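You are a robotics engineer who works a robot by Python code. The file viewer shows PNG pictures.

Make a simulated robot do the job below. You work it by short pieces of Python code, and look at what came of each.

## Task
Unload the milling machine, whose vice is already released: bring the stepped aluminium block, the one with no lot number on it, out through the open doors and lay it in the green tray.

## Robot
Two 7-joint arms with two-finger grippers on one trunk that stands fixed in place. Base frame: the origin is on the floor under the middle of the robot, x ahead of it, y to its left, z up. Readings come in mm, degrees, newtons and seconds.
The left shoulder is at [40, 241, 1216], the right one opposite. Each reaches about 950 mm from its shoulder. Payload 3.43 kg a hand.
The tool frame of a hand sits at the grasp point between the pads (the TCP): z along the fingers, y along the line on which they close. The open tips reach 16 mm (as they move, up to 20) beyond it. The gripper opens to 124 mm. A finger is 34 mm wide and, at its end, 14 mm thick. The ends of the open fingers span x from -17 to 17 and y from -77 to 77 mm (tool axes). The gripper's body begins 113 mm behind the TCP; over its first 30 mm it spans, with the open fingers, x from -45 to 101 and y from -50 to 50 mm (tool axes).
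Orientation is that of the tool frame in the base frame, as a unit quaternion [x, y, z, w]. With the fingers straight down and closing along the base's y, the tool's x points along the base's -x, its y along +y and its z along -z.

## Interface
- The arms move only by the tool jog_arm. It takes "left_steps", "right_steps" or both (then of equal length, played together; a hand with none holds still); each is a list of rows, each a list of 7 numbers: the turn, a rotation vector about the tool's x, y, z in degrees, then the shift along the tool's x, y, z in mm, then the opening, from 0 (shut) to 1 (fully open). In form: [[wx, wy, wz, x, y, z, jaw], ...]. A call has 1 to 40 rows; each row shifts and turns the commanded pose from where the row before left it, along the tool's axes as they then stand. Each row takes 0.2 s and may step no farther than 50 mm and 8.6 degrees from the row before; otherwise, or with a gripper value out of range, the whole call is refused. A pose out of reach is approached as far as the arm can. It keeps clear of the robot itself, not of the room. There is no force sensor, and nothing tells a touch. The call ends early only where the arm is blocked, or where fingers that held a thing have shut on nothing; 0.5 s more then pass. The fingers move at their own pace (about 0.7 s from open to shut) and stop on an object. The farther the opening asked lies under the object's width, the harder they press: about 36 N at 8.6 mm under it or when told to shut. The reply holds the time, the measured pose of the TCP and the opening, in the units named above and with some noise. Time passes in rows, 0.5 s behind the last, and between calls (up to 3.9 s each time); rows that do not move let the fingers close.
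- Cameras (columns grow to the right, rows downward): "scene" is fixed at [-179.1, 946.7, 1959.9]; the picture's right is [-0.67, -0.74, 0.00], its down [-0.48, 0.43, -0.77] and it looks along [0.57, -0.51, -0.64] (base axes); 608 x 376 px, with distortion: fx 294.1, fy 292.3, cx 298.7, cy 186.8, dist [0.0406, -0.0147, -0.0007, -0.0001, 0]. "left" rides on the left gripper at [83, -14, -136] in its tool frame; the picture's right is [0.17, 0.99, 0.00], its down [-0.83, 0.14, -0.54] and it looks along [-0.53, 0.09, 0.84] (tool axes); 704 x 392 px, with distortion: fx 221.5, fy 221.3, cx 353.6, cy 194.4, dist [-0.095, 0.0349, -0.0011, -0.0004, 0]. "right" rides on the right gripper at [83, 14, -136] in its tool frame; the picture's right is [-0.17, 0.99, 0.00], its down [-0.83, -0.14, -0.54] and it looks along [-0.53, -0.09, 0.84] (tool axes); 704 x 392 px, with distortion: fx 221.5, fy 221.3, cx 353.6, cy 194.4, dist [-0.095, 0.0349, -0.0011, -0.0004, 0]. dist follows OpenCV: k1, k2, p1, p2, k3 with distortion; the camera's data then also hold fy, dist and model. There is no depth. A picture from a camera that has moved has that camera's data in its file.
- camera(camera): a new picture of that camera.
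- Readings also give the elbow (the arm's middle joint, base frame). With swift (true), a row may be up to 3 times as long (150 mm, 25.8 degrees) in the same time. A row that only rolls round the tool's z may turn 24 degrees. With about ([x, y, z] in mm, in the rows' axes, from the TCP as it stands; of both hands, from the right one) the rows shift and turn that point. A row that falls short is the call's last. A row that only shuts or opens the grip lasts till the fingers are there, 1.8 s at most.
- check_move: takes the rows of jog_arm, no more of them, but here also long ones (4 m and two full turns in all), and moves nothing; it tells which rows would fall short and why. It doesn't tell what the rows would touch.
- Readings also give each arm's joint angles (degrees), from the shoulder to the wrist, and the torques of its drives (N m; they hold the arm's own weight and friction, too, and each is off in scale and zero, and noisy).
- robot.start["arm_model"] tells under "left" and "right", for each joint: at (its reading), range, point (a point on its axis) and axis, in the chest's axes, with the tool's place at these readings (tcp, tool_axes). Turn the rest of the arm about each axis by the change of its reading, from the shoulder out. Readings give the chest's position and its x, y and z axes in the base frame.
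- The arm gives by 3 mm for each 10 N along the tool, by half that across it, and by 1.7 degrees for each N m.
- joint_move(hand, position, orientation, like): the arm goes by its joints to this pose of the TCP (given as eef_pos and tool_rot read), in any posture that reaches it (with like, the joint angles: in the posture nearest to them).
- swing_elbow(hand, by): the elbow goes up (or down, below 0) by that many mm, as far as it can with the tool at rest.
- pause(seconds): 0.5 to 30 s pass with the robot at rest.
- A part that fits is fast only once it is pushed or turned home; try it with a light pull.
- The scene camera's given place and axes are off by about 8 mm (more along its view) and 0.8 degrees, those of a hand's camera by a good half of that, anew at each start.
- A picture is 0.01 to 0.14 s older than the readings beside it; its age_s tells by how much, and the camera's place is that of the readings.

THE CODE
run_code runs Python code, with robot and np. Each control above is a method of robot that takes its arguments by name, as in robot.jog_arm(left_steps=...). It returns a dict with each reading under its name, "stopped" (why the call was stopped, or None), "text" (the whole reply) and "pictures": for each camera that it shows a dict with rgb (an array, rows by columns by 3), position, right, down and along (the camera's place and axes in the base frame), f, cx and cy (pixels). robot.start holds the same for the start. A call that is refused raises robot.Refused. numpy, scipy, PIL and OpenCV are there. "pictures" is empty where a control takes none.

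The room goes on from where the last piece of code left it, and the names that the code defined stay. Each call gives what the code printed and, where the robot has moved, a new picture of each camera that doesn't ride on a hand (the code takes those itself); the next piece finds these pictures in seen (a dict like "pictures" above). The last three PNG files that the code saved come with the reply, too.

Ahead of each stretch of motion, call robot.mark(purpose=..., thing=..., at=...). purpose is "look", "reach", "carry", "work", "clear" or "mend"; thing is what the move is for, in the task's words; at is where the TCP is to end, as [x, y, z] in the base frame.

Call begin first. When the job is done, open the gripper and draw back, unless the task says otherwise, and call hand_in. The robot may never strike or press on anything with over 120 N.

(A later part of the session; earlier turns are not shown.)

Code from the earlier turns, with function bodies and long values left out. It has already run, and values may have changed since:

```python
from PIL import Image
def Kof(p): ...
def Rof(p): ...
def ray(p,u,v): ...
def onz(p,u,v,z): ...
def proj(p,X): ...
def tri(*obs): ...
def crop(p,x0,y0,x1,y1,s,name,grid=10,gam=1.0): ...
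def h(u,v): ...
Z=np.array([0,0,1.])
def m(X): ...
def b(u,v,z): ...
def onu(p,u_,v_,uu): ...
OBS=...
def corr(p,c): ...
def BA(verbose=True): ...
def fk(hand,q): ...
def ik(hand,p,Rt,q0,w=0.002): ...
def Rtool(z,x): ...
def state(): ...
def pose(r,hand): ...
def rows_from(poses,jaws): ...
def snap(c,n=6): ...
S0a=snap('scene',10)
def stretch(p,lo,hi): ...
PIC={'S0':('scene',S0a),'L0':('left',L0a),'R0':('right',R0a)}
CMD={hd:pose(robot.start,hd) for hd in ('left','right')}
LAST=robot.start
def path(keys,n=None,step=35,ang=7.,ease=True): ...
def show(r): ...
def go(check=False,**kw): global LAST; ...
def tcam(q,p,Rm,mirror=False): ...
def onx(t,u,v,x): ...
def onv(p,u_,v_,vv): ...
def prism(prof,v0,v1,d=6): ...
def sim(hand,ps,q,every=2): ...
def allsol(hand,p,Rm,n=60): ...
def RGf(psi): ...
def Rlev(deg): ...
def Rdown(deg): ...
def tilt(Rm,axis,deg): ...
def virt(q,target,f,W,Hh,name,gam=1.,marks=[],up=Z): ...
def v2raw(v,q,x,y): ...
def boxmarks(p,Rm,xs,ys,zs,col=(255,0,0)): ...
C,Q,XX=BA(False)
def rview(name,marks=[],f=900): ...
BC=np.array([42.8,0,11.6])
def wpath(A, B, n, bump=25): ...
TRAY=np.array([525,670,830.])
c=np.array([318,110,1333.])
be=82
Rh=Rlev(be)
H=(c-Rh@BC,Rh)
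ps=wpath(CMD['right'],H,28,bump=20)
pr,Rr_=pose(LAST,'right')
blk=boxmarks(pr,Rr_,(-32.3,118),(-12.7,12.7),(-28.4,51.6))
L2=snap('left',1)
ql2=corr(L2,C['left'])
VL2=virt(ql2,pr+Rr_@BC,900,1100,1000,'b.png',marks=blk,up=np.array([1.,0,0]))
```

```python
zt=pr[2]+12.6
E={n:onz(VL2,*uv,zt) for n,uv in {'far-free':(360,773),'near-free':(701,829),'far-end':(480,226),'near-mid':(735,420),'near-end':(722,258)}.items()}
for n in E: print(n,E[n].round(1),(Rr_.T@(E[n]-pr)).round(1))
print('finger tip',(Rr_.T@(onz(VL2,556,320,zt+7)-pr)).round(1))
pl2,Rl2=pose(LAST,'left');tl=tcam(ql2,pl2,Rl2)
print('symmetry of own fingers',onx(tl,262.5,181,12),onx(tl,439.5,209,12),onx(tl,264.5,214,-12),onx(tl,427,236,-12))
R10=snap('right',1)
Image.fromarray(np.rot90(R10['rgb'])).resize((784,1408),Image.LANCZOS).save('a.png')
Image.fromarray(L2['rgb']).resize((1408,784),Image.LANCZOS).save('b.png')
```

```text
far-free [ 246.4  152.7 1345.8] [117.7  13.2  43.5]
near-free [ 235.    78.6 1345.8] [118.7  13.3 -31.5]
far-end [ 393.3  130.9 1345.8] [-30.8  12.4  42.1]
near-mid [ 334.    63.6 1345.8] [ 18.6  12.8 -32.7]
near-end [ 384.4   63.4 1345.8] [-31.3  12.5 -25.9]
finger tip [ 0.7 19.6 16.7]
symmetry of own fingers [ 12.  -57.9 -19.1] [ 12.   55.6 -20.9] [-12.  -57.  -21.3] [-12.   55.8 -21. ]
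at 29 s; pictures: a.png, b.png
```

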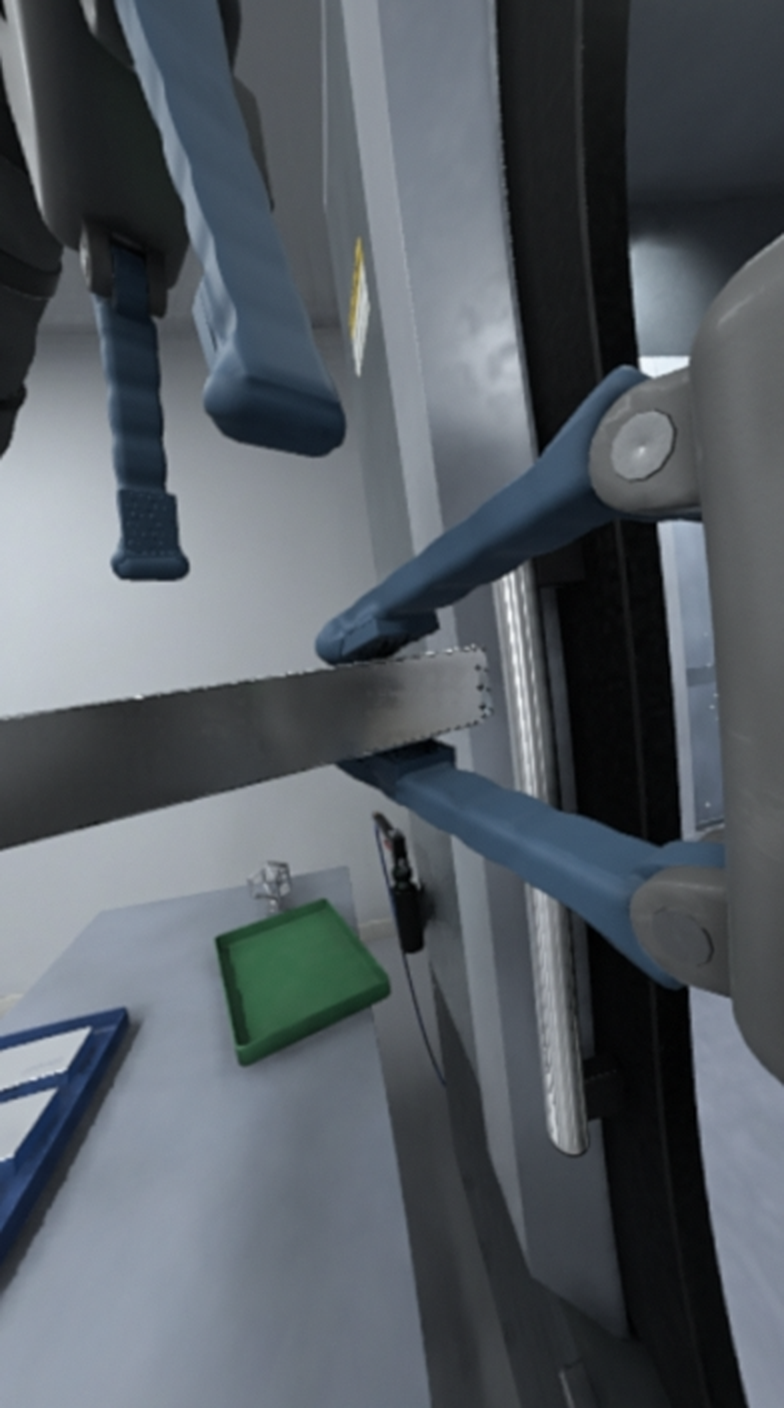

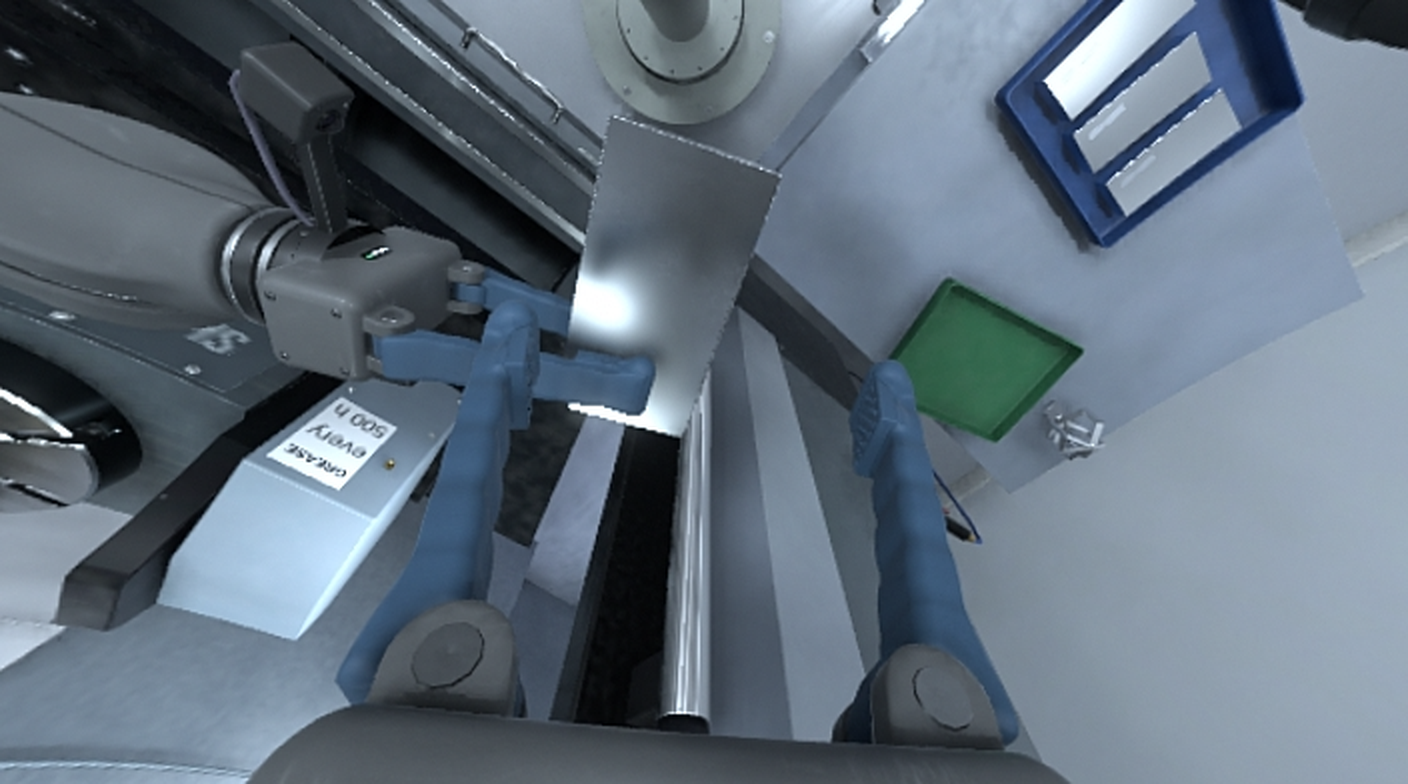

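```python
BC=np.array([44.,0,6.2]);c=pr+Rr_@BC;la=171.5
G=(c+11*Z,Rdown(la));print(G[0])
ps=path([CMD['left'],(c+48*Z+np.array([0,2,0]),Rdown(la+1)),G],n=8)
print([p.round() for p,_ in ps])
robot.mark(purpose='reach',thing='stepped aluminium block',at=G[0].tolist())
r=go(left=(ps,list(np.linspace(1,.78,8))))
pr,Rr_=pose(LAST,'right');pl,Rl=pose(LAST,'left')
print('left TCP in right tool',Rr_.T@(pl-pr))
q11,V11=rview('a.png')
L3=snap('left',1);ql3=corr(L3,C['left'])
VL3=virt(ql3,pl,600,1100,1000,'b.png',up=np.array([1.,0,0]))
```

```text
[ 314.28023186  105.62322471 1343.96721768]
[array([ 314.,  132., 1416.]), array([ 314.,  128., 1412.]), array([ 314.,  119., 1403.]), array([ 314.,  112., 1394.]), array([ 314.,  108., 1383.]), array([ 314.,  107., 1373.]), array([ 314.,  106., 1361.]), array([ 314.,  106., 1349.]), array([ 314.,  106., 1344.])]
stopped None t 31.4
left [ 312.5  105.4 1345.7] m [ 213.6  251.3 1345.7] err [-1.4 -1.1  1.7] [ 0.2  0.2 -0.1] gap 96.8 q [139.4, 32.0, -84.3, 103.5, -91.8, 137.7, -158.8] tq [12.87, -1.79, 8.57, -6.72, 0.15, 0.01, 0.05] elb [   3.6  478.5 1466.4]
right [ 357.1   93.6 1332.9] m [ 257.9  264.2 1332.9] err [-2.   0.  -0.1] [0.  0.3 0.1] gap 25.1 q [-55.9, 135.0, 77.2, 136.3, -33.5, -11.2, -115.1] tq [17.14, 1.93, 11.42, -6.05, 0.21, -2.12, 0.4] elb [ 487.  -268.9 1367.5]
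left TCP in right tool [45.85195077 12.58284915  5.61342303]
at 31 s; pictures: scene, a.png, b.png
```

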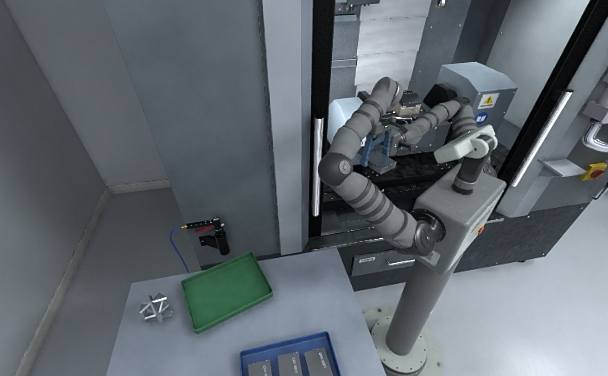

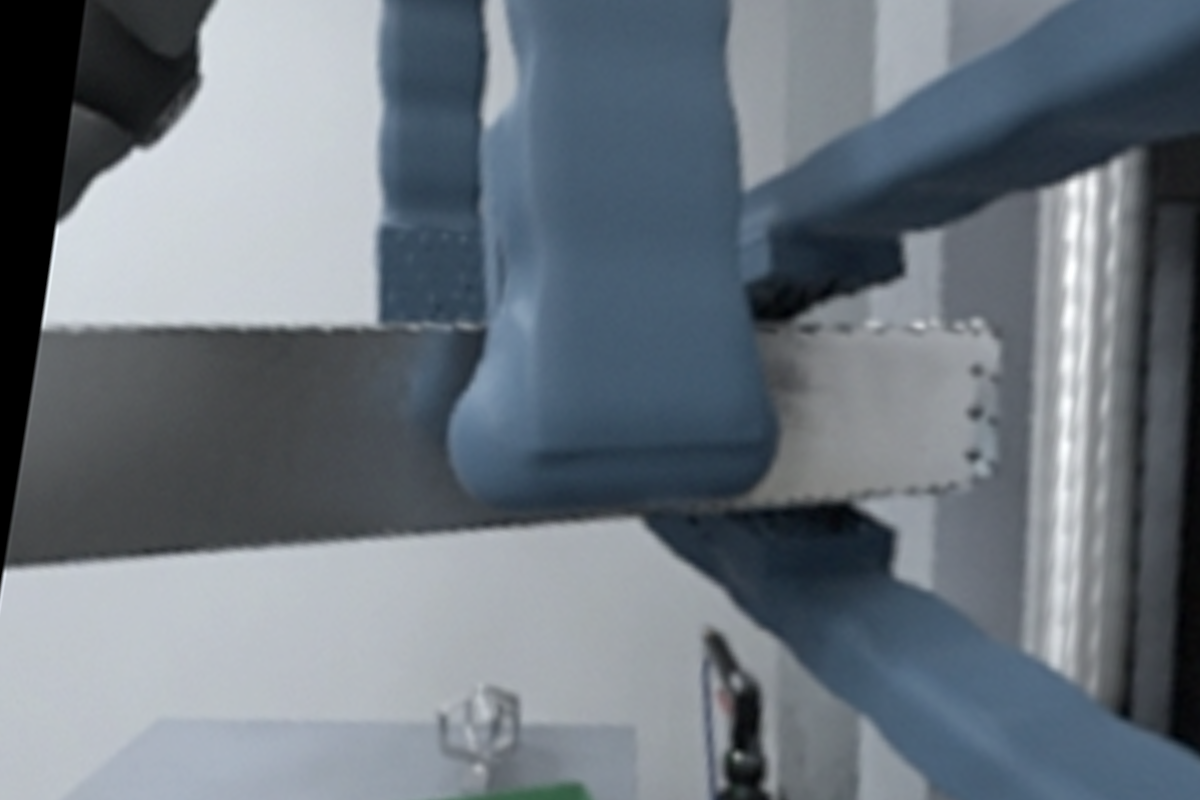

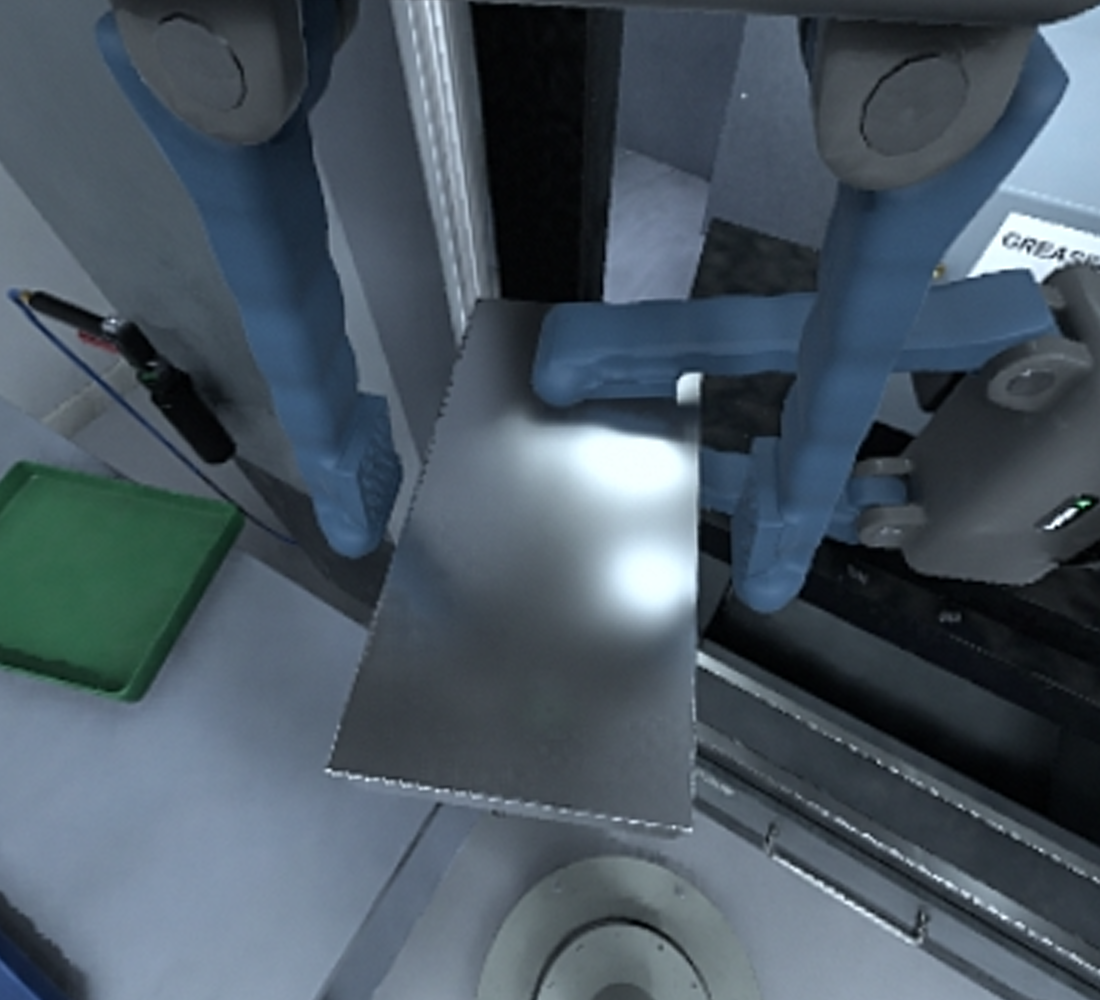

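```python
for uv in [(328,771),(692,830),(478,300),(701,380)]: print((Rl.T@(onz(VL3,*uv,pr[2]+12.6)-pl)).round(1))
G=(G[0]+np.array([1,0,-2.]),G[1])
robot.mark(purpose='reach',thing='stepped aluminium block',at=G[0].tolist())
r=go(left=([CMD['left']]+[G]*4,[.69,.62,.53,.4]))
pr,Rr_=pose(LAST,'right');pl,Rl=pose(LAST,'left')
print('left TCP in right tool',Rr_.T@(pl-pr))
q12,V12=rview('a.png')
L4=snap('left',1);ql4=corr(L4,C['left'])
VL4=virt(ql4,pl,600,1100,1000,'b.png',up=np.array([1.,0,0]))
```

```text
[72.6 35.9  0.5]
[ 72.2 -39.3   0.2]
[-76.   36.2   0.2]
[-49.4 -39.   -0.1]
stopped None t 32.8
left [ 313.6  105.7 1342. ] m [ 214.4  252.1 1342. ] err [-1.5 -0.8  0. ] [ 0.1  0.3 -0.1] gap 75.8 q [139.1, 32.1, -84.3, 103.8, -91.8, 137.4, -158.5] tq [13.61, -1.71, 8.12, -7.61, -0.01, 0.01, -0.09] elb [   5.7  481.2 1468. ]
right [ 357.9   91.6 1332.7] m [ 259.6  262.8 1332.7] err [-0.3 -1.3 -0.3] [0.  0.3 0.1] gap 25.7 q [-56.1, 134.8, 77.4, 136.3, -33.7, -10.9, -115.2] tq [17.45, 2.44, 11.1, -5.38, 0.16, -2.09, 0.39] elb [ 482.4 -270.3 1365.5]
left TCP in right tool [45.85422388  9.07694283  7.9239675 ]
at 33 s; pictures: scene, a.png, b.png
```

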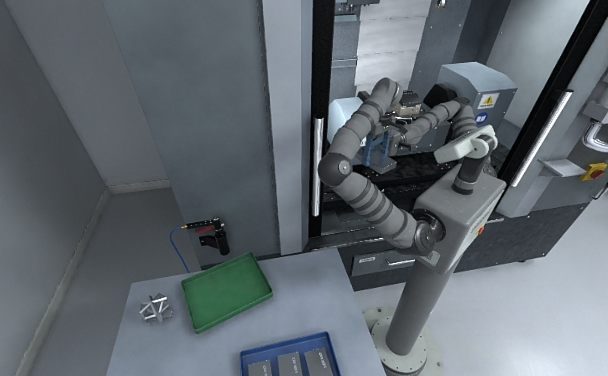

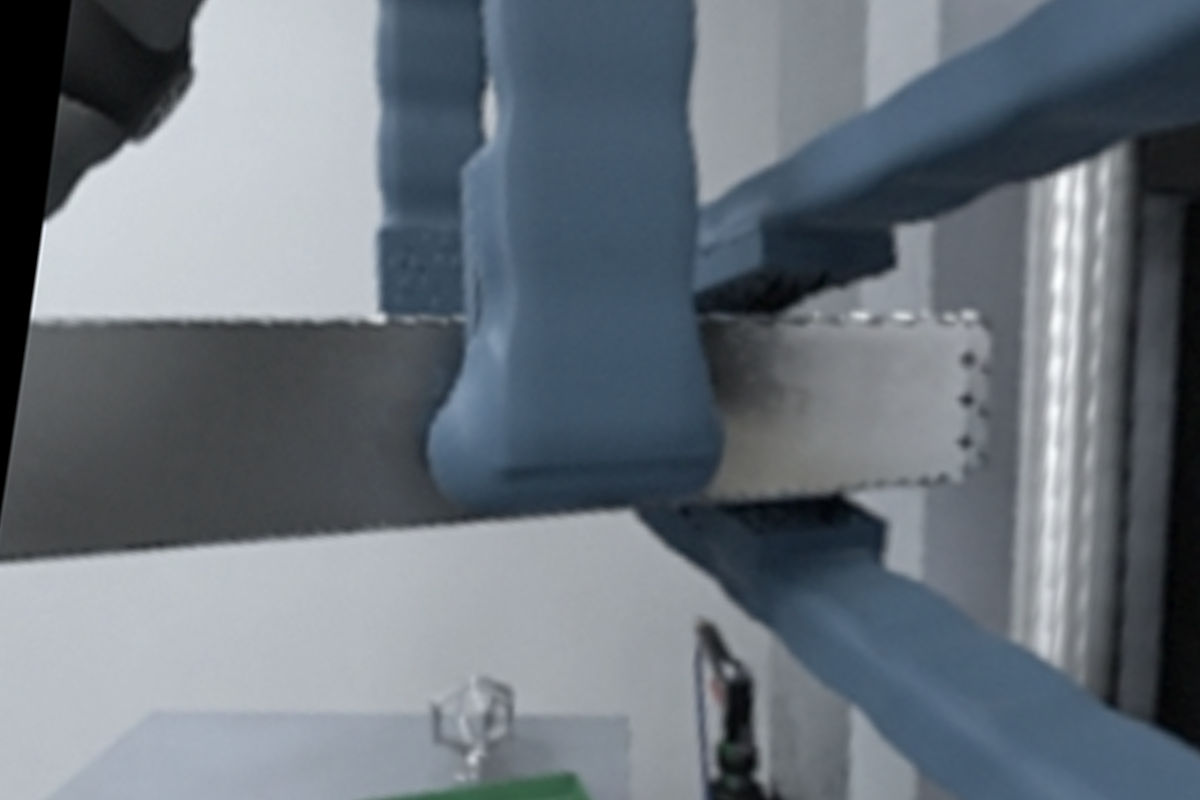

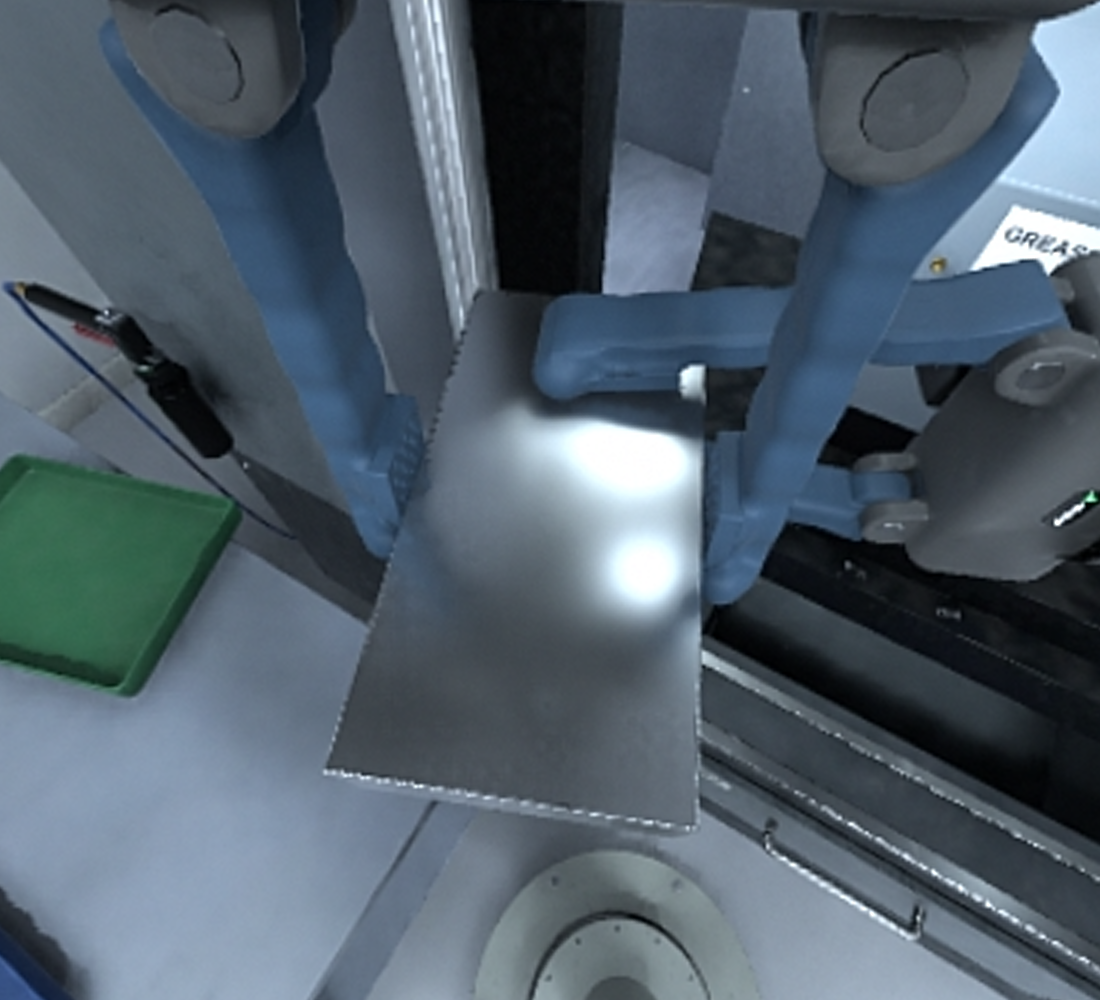

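```python
robot.mark(purpose='clear',thing='stepped aluminium block',at=CMD['right'][0].tolist())
r=go(right=([CMD['right']]*3,[.3,.55]))
pr,Rr_=pose(LAST,'right');pl,Rl=pose(LAST,'left')
q13,V13=rview('a.png')
L5=snap('left',1);ql5=corr(L5,C['left'])
qr10=corr(R10,C['right'])
TC=np.array([550,700,810.])
VT1=virt(ql5,TC,1800,1000,800,'b.png',gam=.7)
VT2=virt(qr10,TC,1800,1000,800,'c.png',gam=.7)
```

```text
stopped None t 34.2
left [ 313.5  105.9 1339.5] m [ 214.2  252.2 1339.5] err [-1.7 -0.7 -2.5] [ 0.1  0.3 -0.1] gap 75.8 q [138.8, 32.2, -84.2, 104.1, -91.8, 137.1, -158.1] tq [15.72, -1.7, 10.38, -9.86, 0.02, 0.14, 0.0] elb [   9.6  482.1 1461.4]
right [ 358.4   91.7 1332.6] m [ 260.   263.2 1332.6] err [ 0.1 -0.9 -0.4] [0.2 0.2 0.1] gap 68.1 q [-56.2, 134.8, 77.4, 136.2, -33.9, -11.0, -115.2] tq [14.77, 3.38, 8.13, -3.96, -0.05, -0.72, 0.11] elb [ 482.9 -267.  1365.9]
at 34 s; pictures: scene, a.png, b.png, c.png
```

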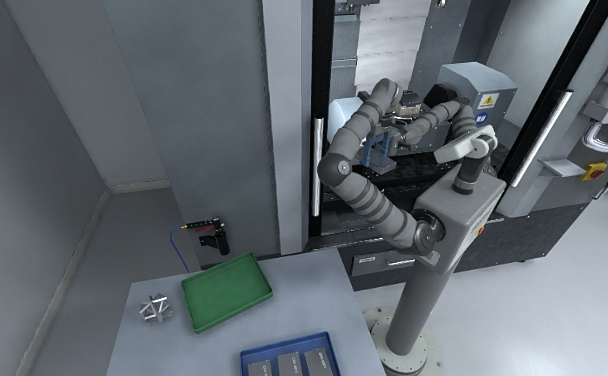

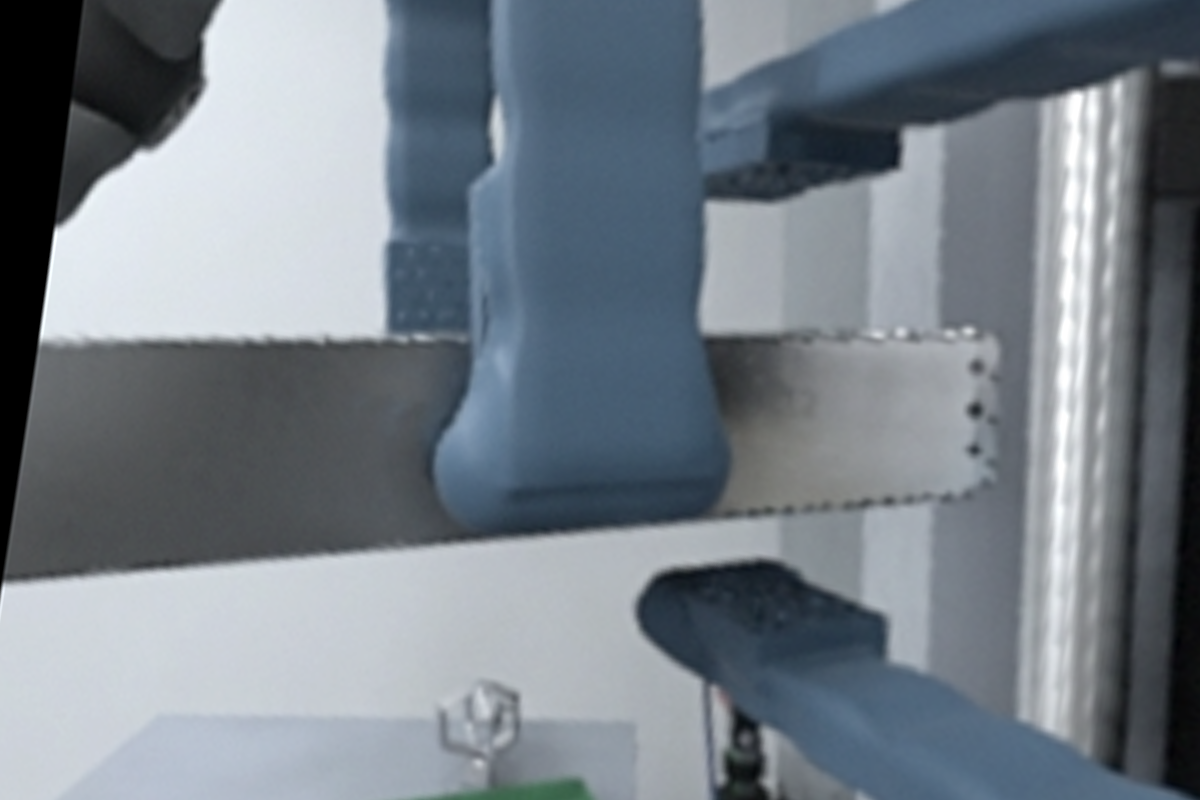

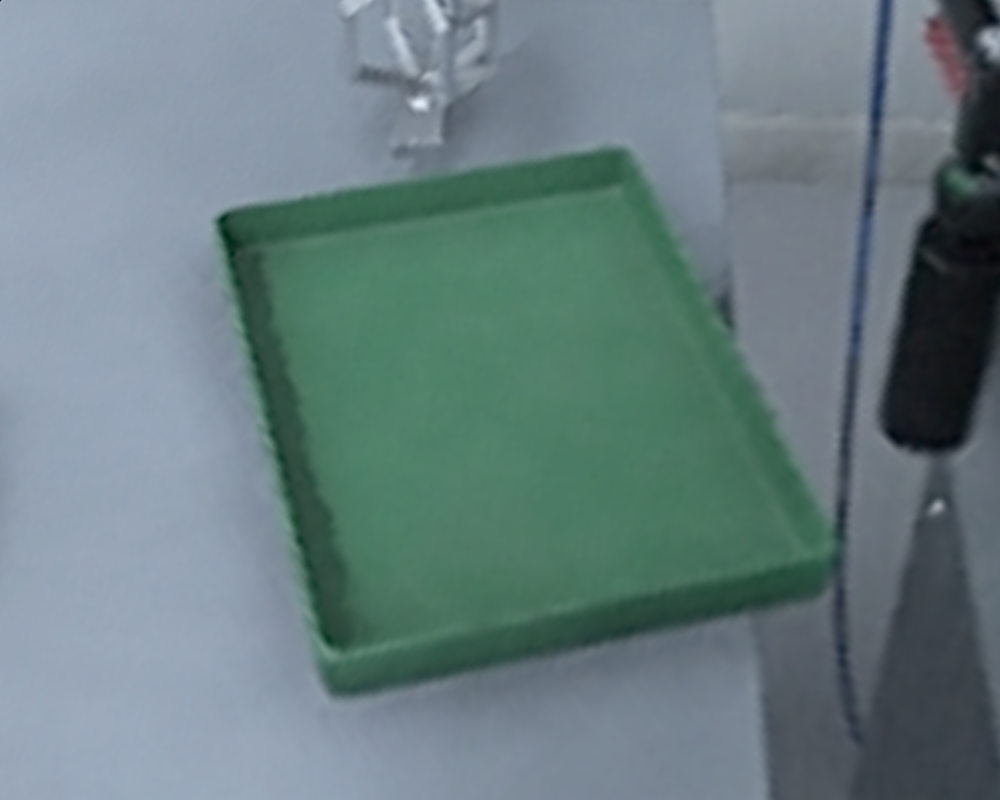

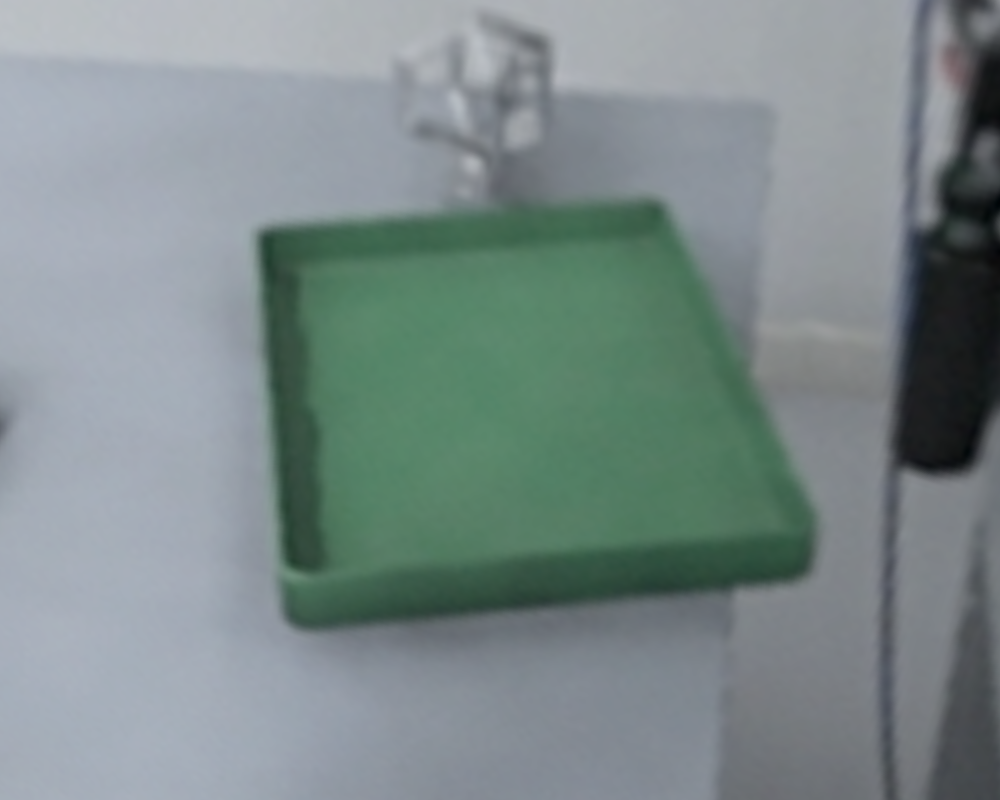

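```python
Rh=CMD['right'][1]
W=(CMD['right'][0]-85*Rh[:,2]-10*Rh[:,0],Rh)
psr=path([CMD['right'],W],n=6)
sim('right',psr,LAST['right_joint angles'],every=6)
TP=np.array([532,686,905.])
psl=path([CMD['left'],(np.array([335,300,1290.]),Rdown(195)),(np.array([455,570,1080.]),Rdown(238)),(TP,Rdown(257.4))],n=28)
sim('left',psl,LAST['left_joint angles'],every=7)
go(check=True,left=(psl+[(TP-90*Z,Rdown(257.4))],.4))
robot.mark(purpose='clear',thing='stepped aluminium block',at=W[0].tolist())
r=go(right=(psr,list(np.linspace(.65,1,6))))
if r is not None and r['stopped'] is None and r['left_finger_gap']>70:
    robot.mark(purpose='carry',thing='stepped aluminium block',at=TP.tolist())
    r=go(left=(psl,.4))
    L6=snap('left',1);ql6=corr(L6,C['left'])
    Image.fromarray(L6['rgb']).resize((1408,784),Image.LANCZOS).save('a.png')
```

```text
0 [ -56.  135.   77.  136.  -34.  -11. -115.] 0.0 elb [ 483. -268. 1368.] wr [ 356.   39. 1333.] ('trunn', 322) ('ldoor', 217) ('ldoor', 183)
6 [ -66.  118.   88.  139.  -22.    8. -140.] 0.0 elb [ 473. -359. 1295.] wr [ 398.  -36. 1333.] ('rdoor', 272) ('ldoor', 281) ('ldoor', 254)
0 [ 139.   32.  -84.  104.  -92.  137. -158.] 0.0 elb [   5.  481. 1464.] wr [ 216.  253. 1587.] ('ldoor', 237) ('ldoor', 195) ('ldoor', 146)
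7 [ 144.   54.  -96.  112. -103.  145. -164.] 0.0 elb [-112.  540. 1408.] wr [ 149.  388. 1551.] ('ldoor', 247) ('ldoor', 226) ('ldoor', 153)
14 [ 146.   76. -118.  107. -128.  146. -168.] 0.0 elb [-204.  566. 1304.] wr [ 100.  590. 1438.] ('ldoor', 308) ('ldoor', 308) ('ldoor', 246)
21 [ 121.   76. -120.   80. -120.  112. -150.] 0.0 elb [-179.  581. 1261.] wr [  96.  771. 1274.] ('ldoor', 425) ('ldoor', 425) ('ldoor', 301)
28 [  95.   63. -116.   47. -101.   91. -148.] 0.0 elb [ -86.  595. 1219.] wr [ 103.  862. 1150.] ('ldoor', 460) ('ldoor', 494) ('ldoor', 373)
29 rows; check: every row is in reach
stopped None t 36.0
left [ 313.5  105.9 1339.5] m [ 214.2  252.2 1339.5] err [-1.7 -0.7 -2.5] [ 0.1  0.3 -0.1] gap 75.8 q [138.8, 32.2, -84.2, 104.1, -91.8, 137.1, -158.1] tq [15.97, -1.61, 9.9, -10.14, 0.11, 0.1, -0.05] elb [   9.6  482.1 1461.4]
right [ 354.8    7.9 1331.4] m [ 300.1  189.5 1331.4] err [-2.2 -0.3 -1.6] [ 0.2  0.2 -0.2] gap 123.4 q [-66.2, 117.2, 88.5, 139.4, -22.6, 7.1, -138.7] tq [12.54, 4.33, 8.6, -3.17, 0.18, -0.4, 0.04] elb [ 470.7 -361.4 1293.6]
stopped None t 42.0
left [532.8 684.9 902. ] m [103.9 861.5 902. ] err [ 1.3 -0.5 -3. ] [-0.1 -0.2 -0.3] gap 75.8 q [94.8, 62.7, -115.9, 46.7, -99.8, 90.6, -148.4] tq [21.19, -3.23, 11.07, -4.15, -0.05, 0.0, -0.02] elb [ -84.7  595.7 1218.4]
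right [ 355.     8.2 1331.3] m [ 300.1  189.9 1331.3] err [-2.2  0.1 -1.7] [ 0.2  0.2 -0.2] gap 123.4 q [-66.3, 117.2, 88.5, 139.4, -22.7, 7.1, -138.6] tq [12.74, 4.64, 8.64, -3.6, 0.19, -0.45, 0.04] elb [ 474.4 -361.8 1290.4]
at 42 s; pictures: scene, a.png
```

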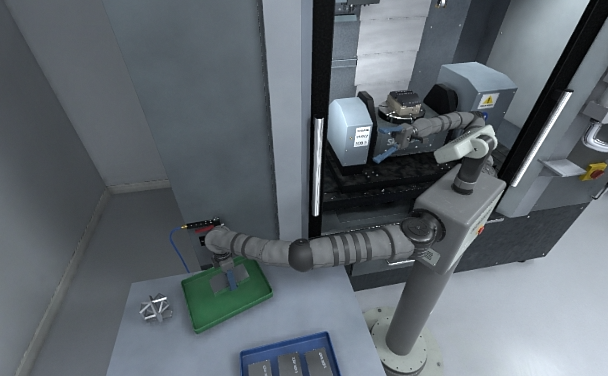

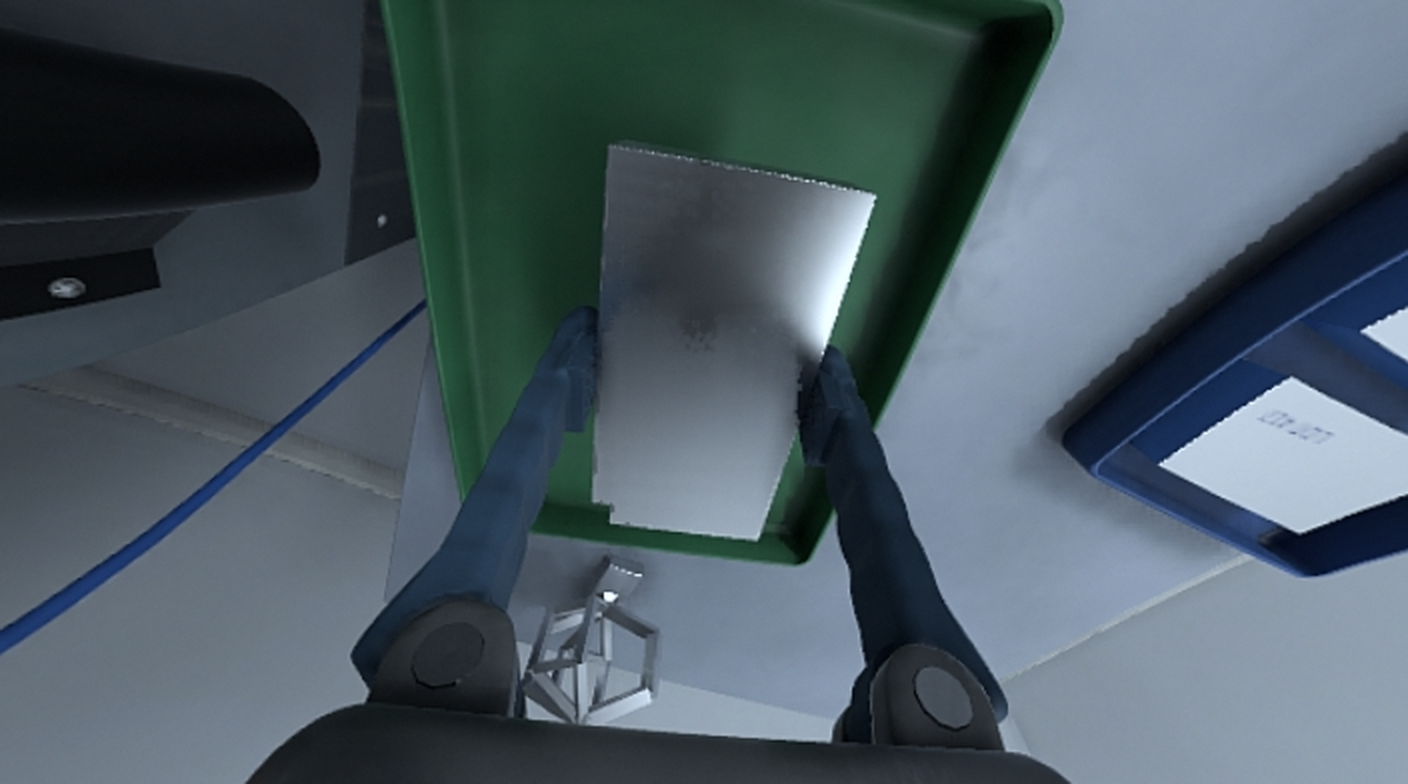

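```python
crop(L6,170,0,550,300,3,'a.png',gam=.55,grid=20)
crop(L6,520,140,704,300,6,'b.png',gam=.7)
crop(L6,185,235,420,365,5,'c.png',gam=.6)
```

```text
at 42 s; pictures: a.png, b.png, c.png
```

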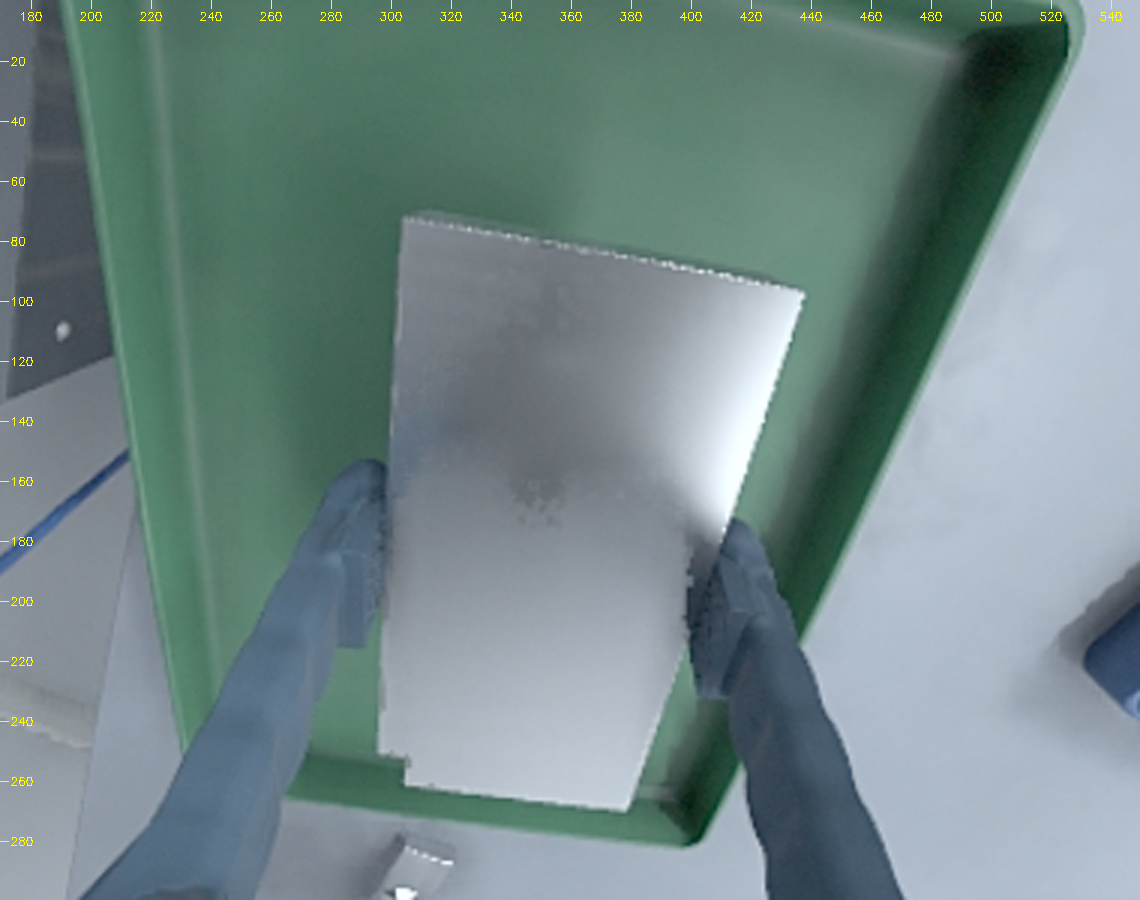

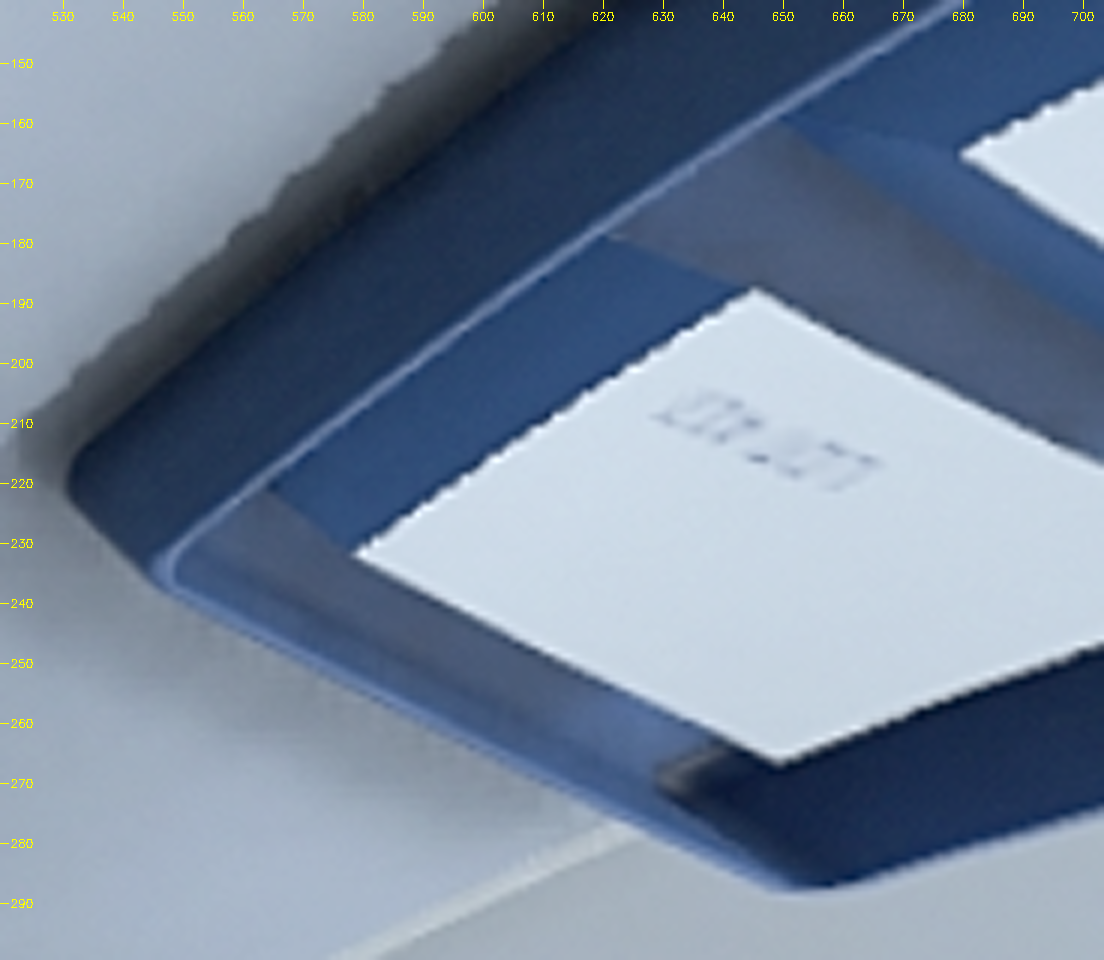

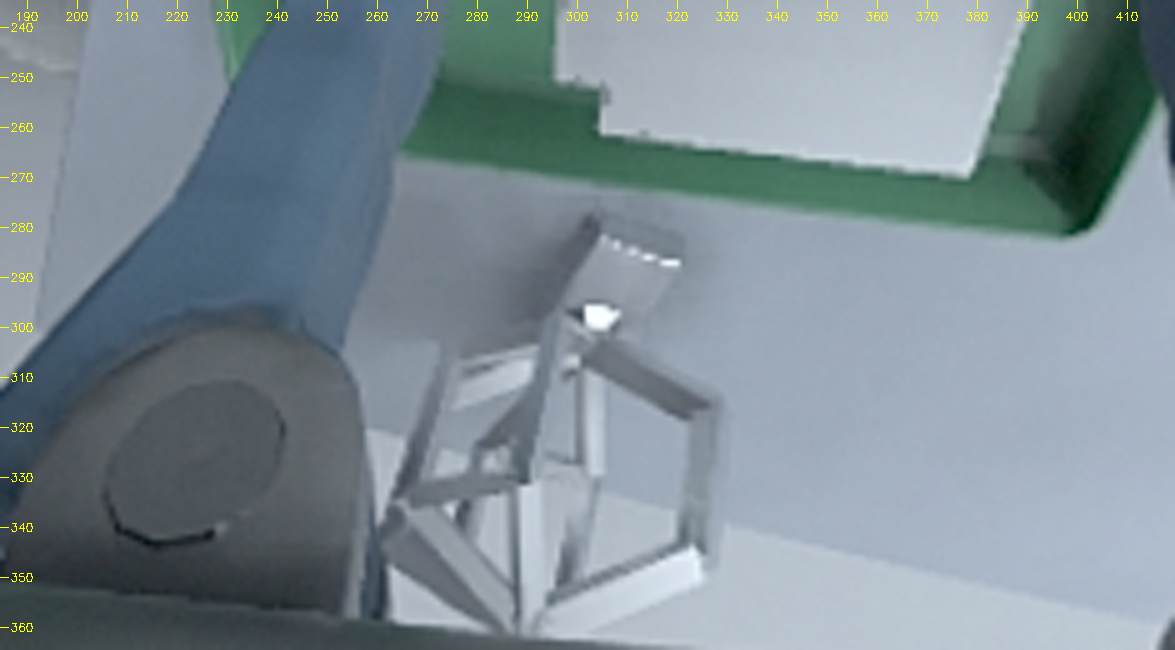

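```python
PIC['L6']=('left',L6);PIC['L5']=('left',L5);PIC['R10']=('right',R10)
OBS['b1']['L6']=(578,232);OBS['b2']['L6']=(645.5,187.3);OBS['b3']['L6']=(679.5,165.3)
OBS['b7']={'L6':(649,267.5),'L0':(620.3,64)}
OBS['T2']['R10']=v2raw(VT2,qr10,775,104)
OBS['t3']={'L6':(401.5,282.5),'L5':v2raw(VT1,ql5,214,214),'R10':v2raw(VT2,qr10,256,229),'L0':(541.7,174.5)}
OBS['t4'].update({'L5':v2raw(VT1,ql5,628,145),'R10':v2raw(VT2,qr10,665,198)})
OBS['t2']={'L5':v2raw(VT1,ql5,319,662),'R10':v2raw(VT2,qr10,281,582),'L0':(473.5,137.3)}
OBS['f3']={'L6':(392,265.5),'L5':v2raw(VT1,ql5,233,252),'R10':v2raw(VT2,qr10,275,268)}
OBS.pop('t1',None)
C,Q,XX=BA(False);print(C)
for n in XX:
    if n[0] in 'btTf' and not n.startswith('blk'): print(n,XX[n].round(1),{k:round(float(np.linalg.norm(proj(Q[k],XX[n])[0]-uv)),1) for k,uv in OBS[n].items()})
def linez(q1_,a1,b1,q2_,pts):
    out=[]
    for p in pts:
        zs=np.arange(770,850,.25);d=[]
        for z in zs:
            A_,B_,P_=onz(q1_,*a1,z),onz(q1_,*b1,z),onz(q2_,*p,z);d.append(abs(np.cross(B_-A_,P_-A_)[2]))
        out.append(zs[np.argmin(d)])
    return out
print('far floor line',linez(Q['L6'],(275,251.5),(388,265),Q['L5'],[v2raw(VT1,ql5,*p) for p in [(300,240),(500,205)]]),linez(Q['L6'],(275,251.5),(388,265),Q['R10'],[v2raw(VT2,qr10,*p) for p in [(330,263),(550,244)]]),linez(Q['L6'],(275,251.5),(388,265),Q['L0'],[(513,195),(502,207)]))
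print('far rim line',linez(Q['L6'],(266,265.8),(396,282),Q['L5'],[v2raw(VT1,ql5,*p) for p in [(300,199),(500,166)]]))
print('table edge',linez(Q['L6'],(214,172),(191,298),Q['S0'],[(140,281.7),(180,274.5),(280,257.5)]))
pl,Rl=pose(LAST,'left')
for uv in [(303.7,72),(438.3,97.3),(378.7,270.3),(304.5,261.5)]: print((Rl.T@(onz(Q['L6'],*uv,pl[2]+3.3)-pl)).round(1))
```

```text
{'scene': array([ 0.58339768,  0.08980279,  0.70470432,  2.64080731, -2.08998458,
       -1.871952  ]), 'left': array([-0.01918047, -0.11522819, -0.36239162,  0.23994726,  2.03986269,
       -0.07257429]), 'right': array([ 0.09533732, -0.07994435, -0.00189185, -0.93145715,  0.55973732,
        0.41497933])}
b1 [243.4 806.9 831.6] {'S0': 0.2, 'L0': 0.2, 'L6': 0.1}
b2 [205.  741.6 830.7] {'S0': 0.7, 'L0': 0.7, 'L6': 0.3}
b3 [196.2 714.8 831.4] {'S0': 0.6, 'L0': 0.2, 'L6': 0.2}
b4 [154.9 651.3 829.4] {'S0': 0.0, 'L0': 0.0}
b5 [140.1 636.9 831. ] {'S0': 0.3, 'L0': 0.3}
b6 [102.5 572.  824.7] {'S0': 0.1, 'L0': 0.1}
t2 [387.8 547.5 856.4] {'L5': 2.1, 'R10': 0.5, 'L0': 1.6}
t3 [472.9 888.4 835.1] {'L6': 0.3, 'L5': 0.3, 'R10': 0.3, 'L0': 0.1}
t4 [711.6 830.4 835.1] {'S0': 0.2, 'L0': 0.2, 'L5': 0.5, 'R10': 0.1}
T1 [387.2 178.6 799.3] {'S0': 0.1, 'R0': 0.1, 'L0': 0.2}
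T2 [878.  989.2 801.1] {'S0': 0.1, 'L0': 0.5, 'R0': 0.3, 'R10': 0.3}
b7 [112.2 881.3 832. ] {'L6': 0.0, 'L0': 0.0}
f3 [482.5 890.5 801.8] {'L6': 0.1, 'L5': 0.3, 'R10': 0.6}
far floor line [np.float64(787.75), np.float64(771.5)] [np.float64(811.0), np.float64(810.75)] [np.float64(849.75), np.float64(849.75)]
far rim line [np.float64(849.75), np.float64(849.75)]
table edge [np.float64(797.0), np.float64(802.5), np.float64(804.25)]
[ 70.9 -38.6  -3. ]
[71.2 37.  -3.2]
[-78.6  37.5  -3.6]
[-78.9 -30.4  -3.4]
at 42 s; pictures: none, as the robot has not moved
```

```python
RT=CMD['left'][1]
zs=[896,880,862,847,837,832,829,827,825.5]
ps=[CMD['left']]+[(np.array([532,686,z]),RT) for z in zs]
robot.mark(purpose='carry',thing='stepped aluminium block',at=ps[-1][0].tolist())
r=go(left=(ps,.4))
L7=snap('left',1)
Image.fromarray(L7['rgb']).resize((1408,784),Image.LANCZOS).save('a.png')
```

```text
stopped None t 44.3
left [532.6 684.6 826.2] m [103.9 861.1 826.2] err [ 1.2 -0.9  0.7] [-0.1  0.  -0.3] gap 75.8 q [83.0, 58.7, -112.3, 39.6, -93.4, 82.5, -148.9] tq [18.23, 1.47, 6.75, -2.81, 0.19, -0.03, 0.13] elb [ -64.3  592.4 1177.7]
right [ 354.6    7.8 1331.4] m [ 299.9  189.3 1331.4] err [-2.3 -0.5 -1.6] [ 0.2  0.2 -0.2] gap 123.4 q [-66.3, 117.2, 88.5, 139.4, -22.7, 7.1, -138.6] tq [12.94, 4.19, 8.13, -3.08, 0.1, -0.52, 0.06] elb [ 474.4 -361.8 1290.4]
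at 44 s; pictures: scene, a.png
```

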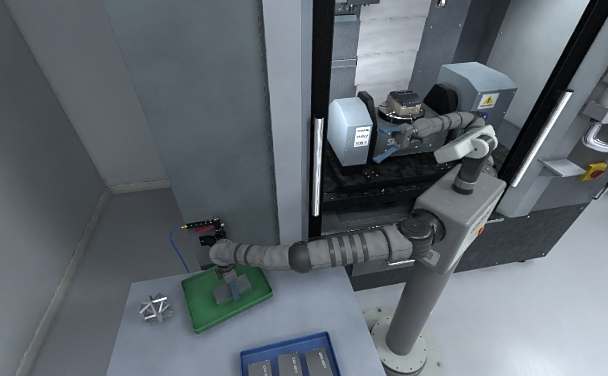

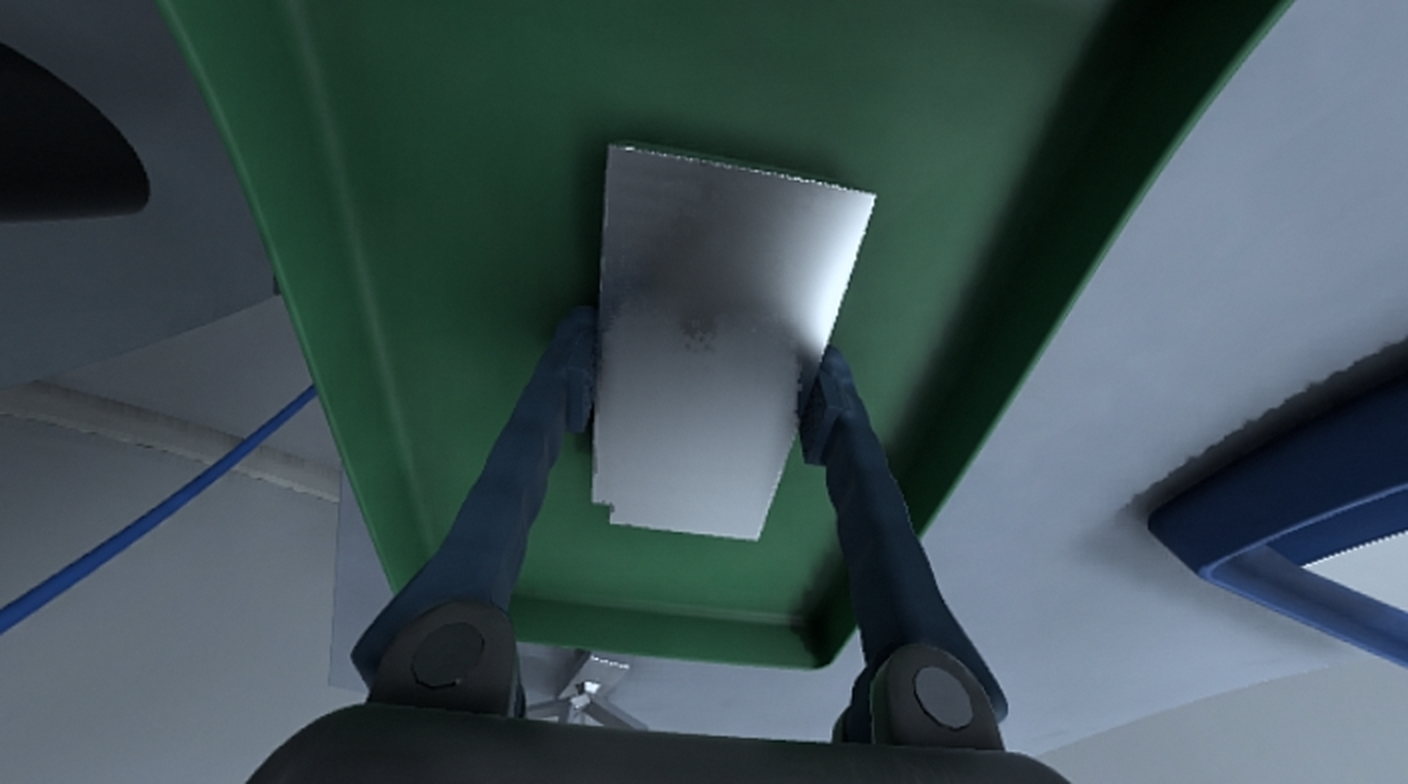

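```python
UP=(np.array([480,630,1030.]),RT)
ps=[CMD['left']]*4+path([CMD['left'],(np.array([532,686,895.]),RT),UP],n=10)[1:]
robot.mark(purpose='clear',thing='stepped aluminium block',at=UP[0].tolist())
r=go(left=(ps,[.65,.9,.9]+[1]*10))
L8=snap('left',1);ql8=corr(L8,C['left'])
Image.fromarray(L8['rgb']).resize((1408,784),Image.LANCZOS).save('a.png')
S9=snap('scene',1)
Image.fromarray(np.vstack([S0a['rgb'],S9['rgb']])).resize((1216,1504),Image.LANCZOS).save('b.png')
```

```text
stopped None t 48.2
left [ 480.7  630.2 1030.5] m [  87.5  787.8 1030.5] err [0.5 0.5 0.5] [ 0.1 -0.  -0.1] gap 123.9 q [121.8, 75.5, -121.4, 75.9, -118.9, 111.5, -140.6] tq [14.3, -12.0, 12.74, -0.37, 0.0, 0.02, 0.01] elb [-174.1  580.4 1266.1]
right [ 354.6    7.8 1331.4] m [ 299.9  189.3 1331.4] err [-2.3 -0.5 -1.6] [ 0.1  0.3 -0.1] gap 123.4 q [-66.3, 117.2, 88.5, 139.4, -22.7, 7.1, -138.6] tq [13.47, 4.08, 7.88, -3.36, 0.14, -0.51, 0.03] elb [ 474.4 -361.8 1290.4]
at 48 s; pictures: scene, a.png, b.png
```

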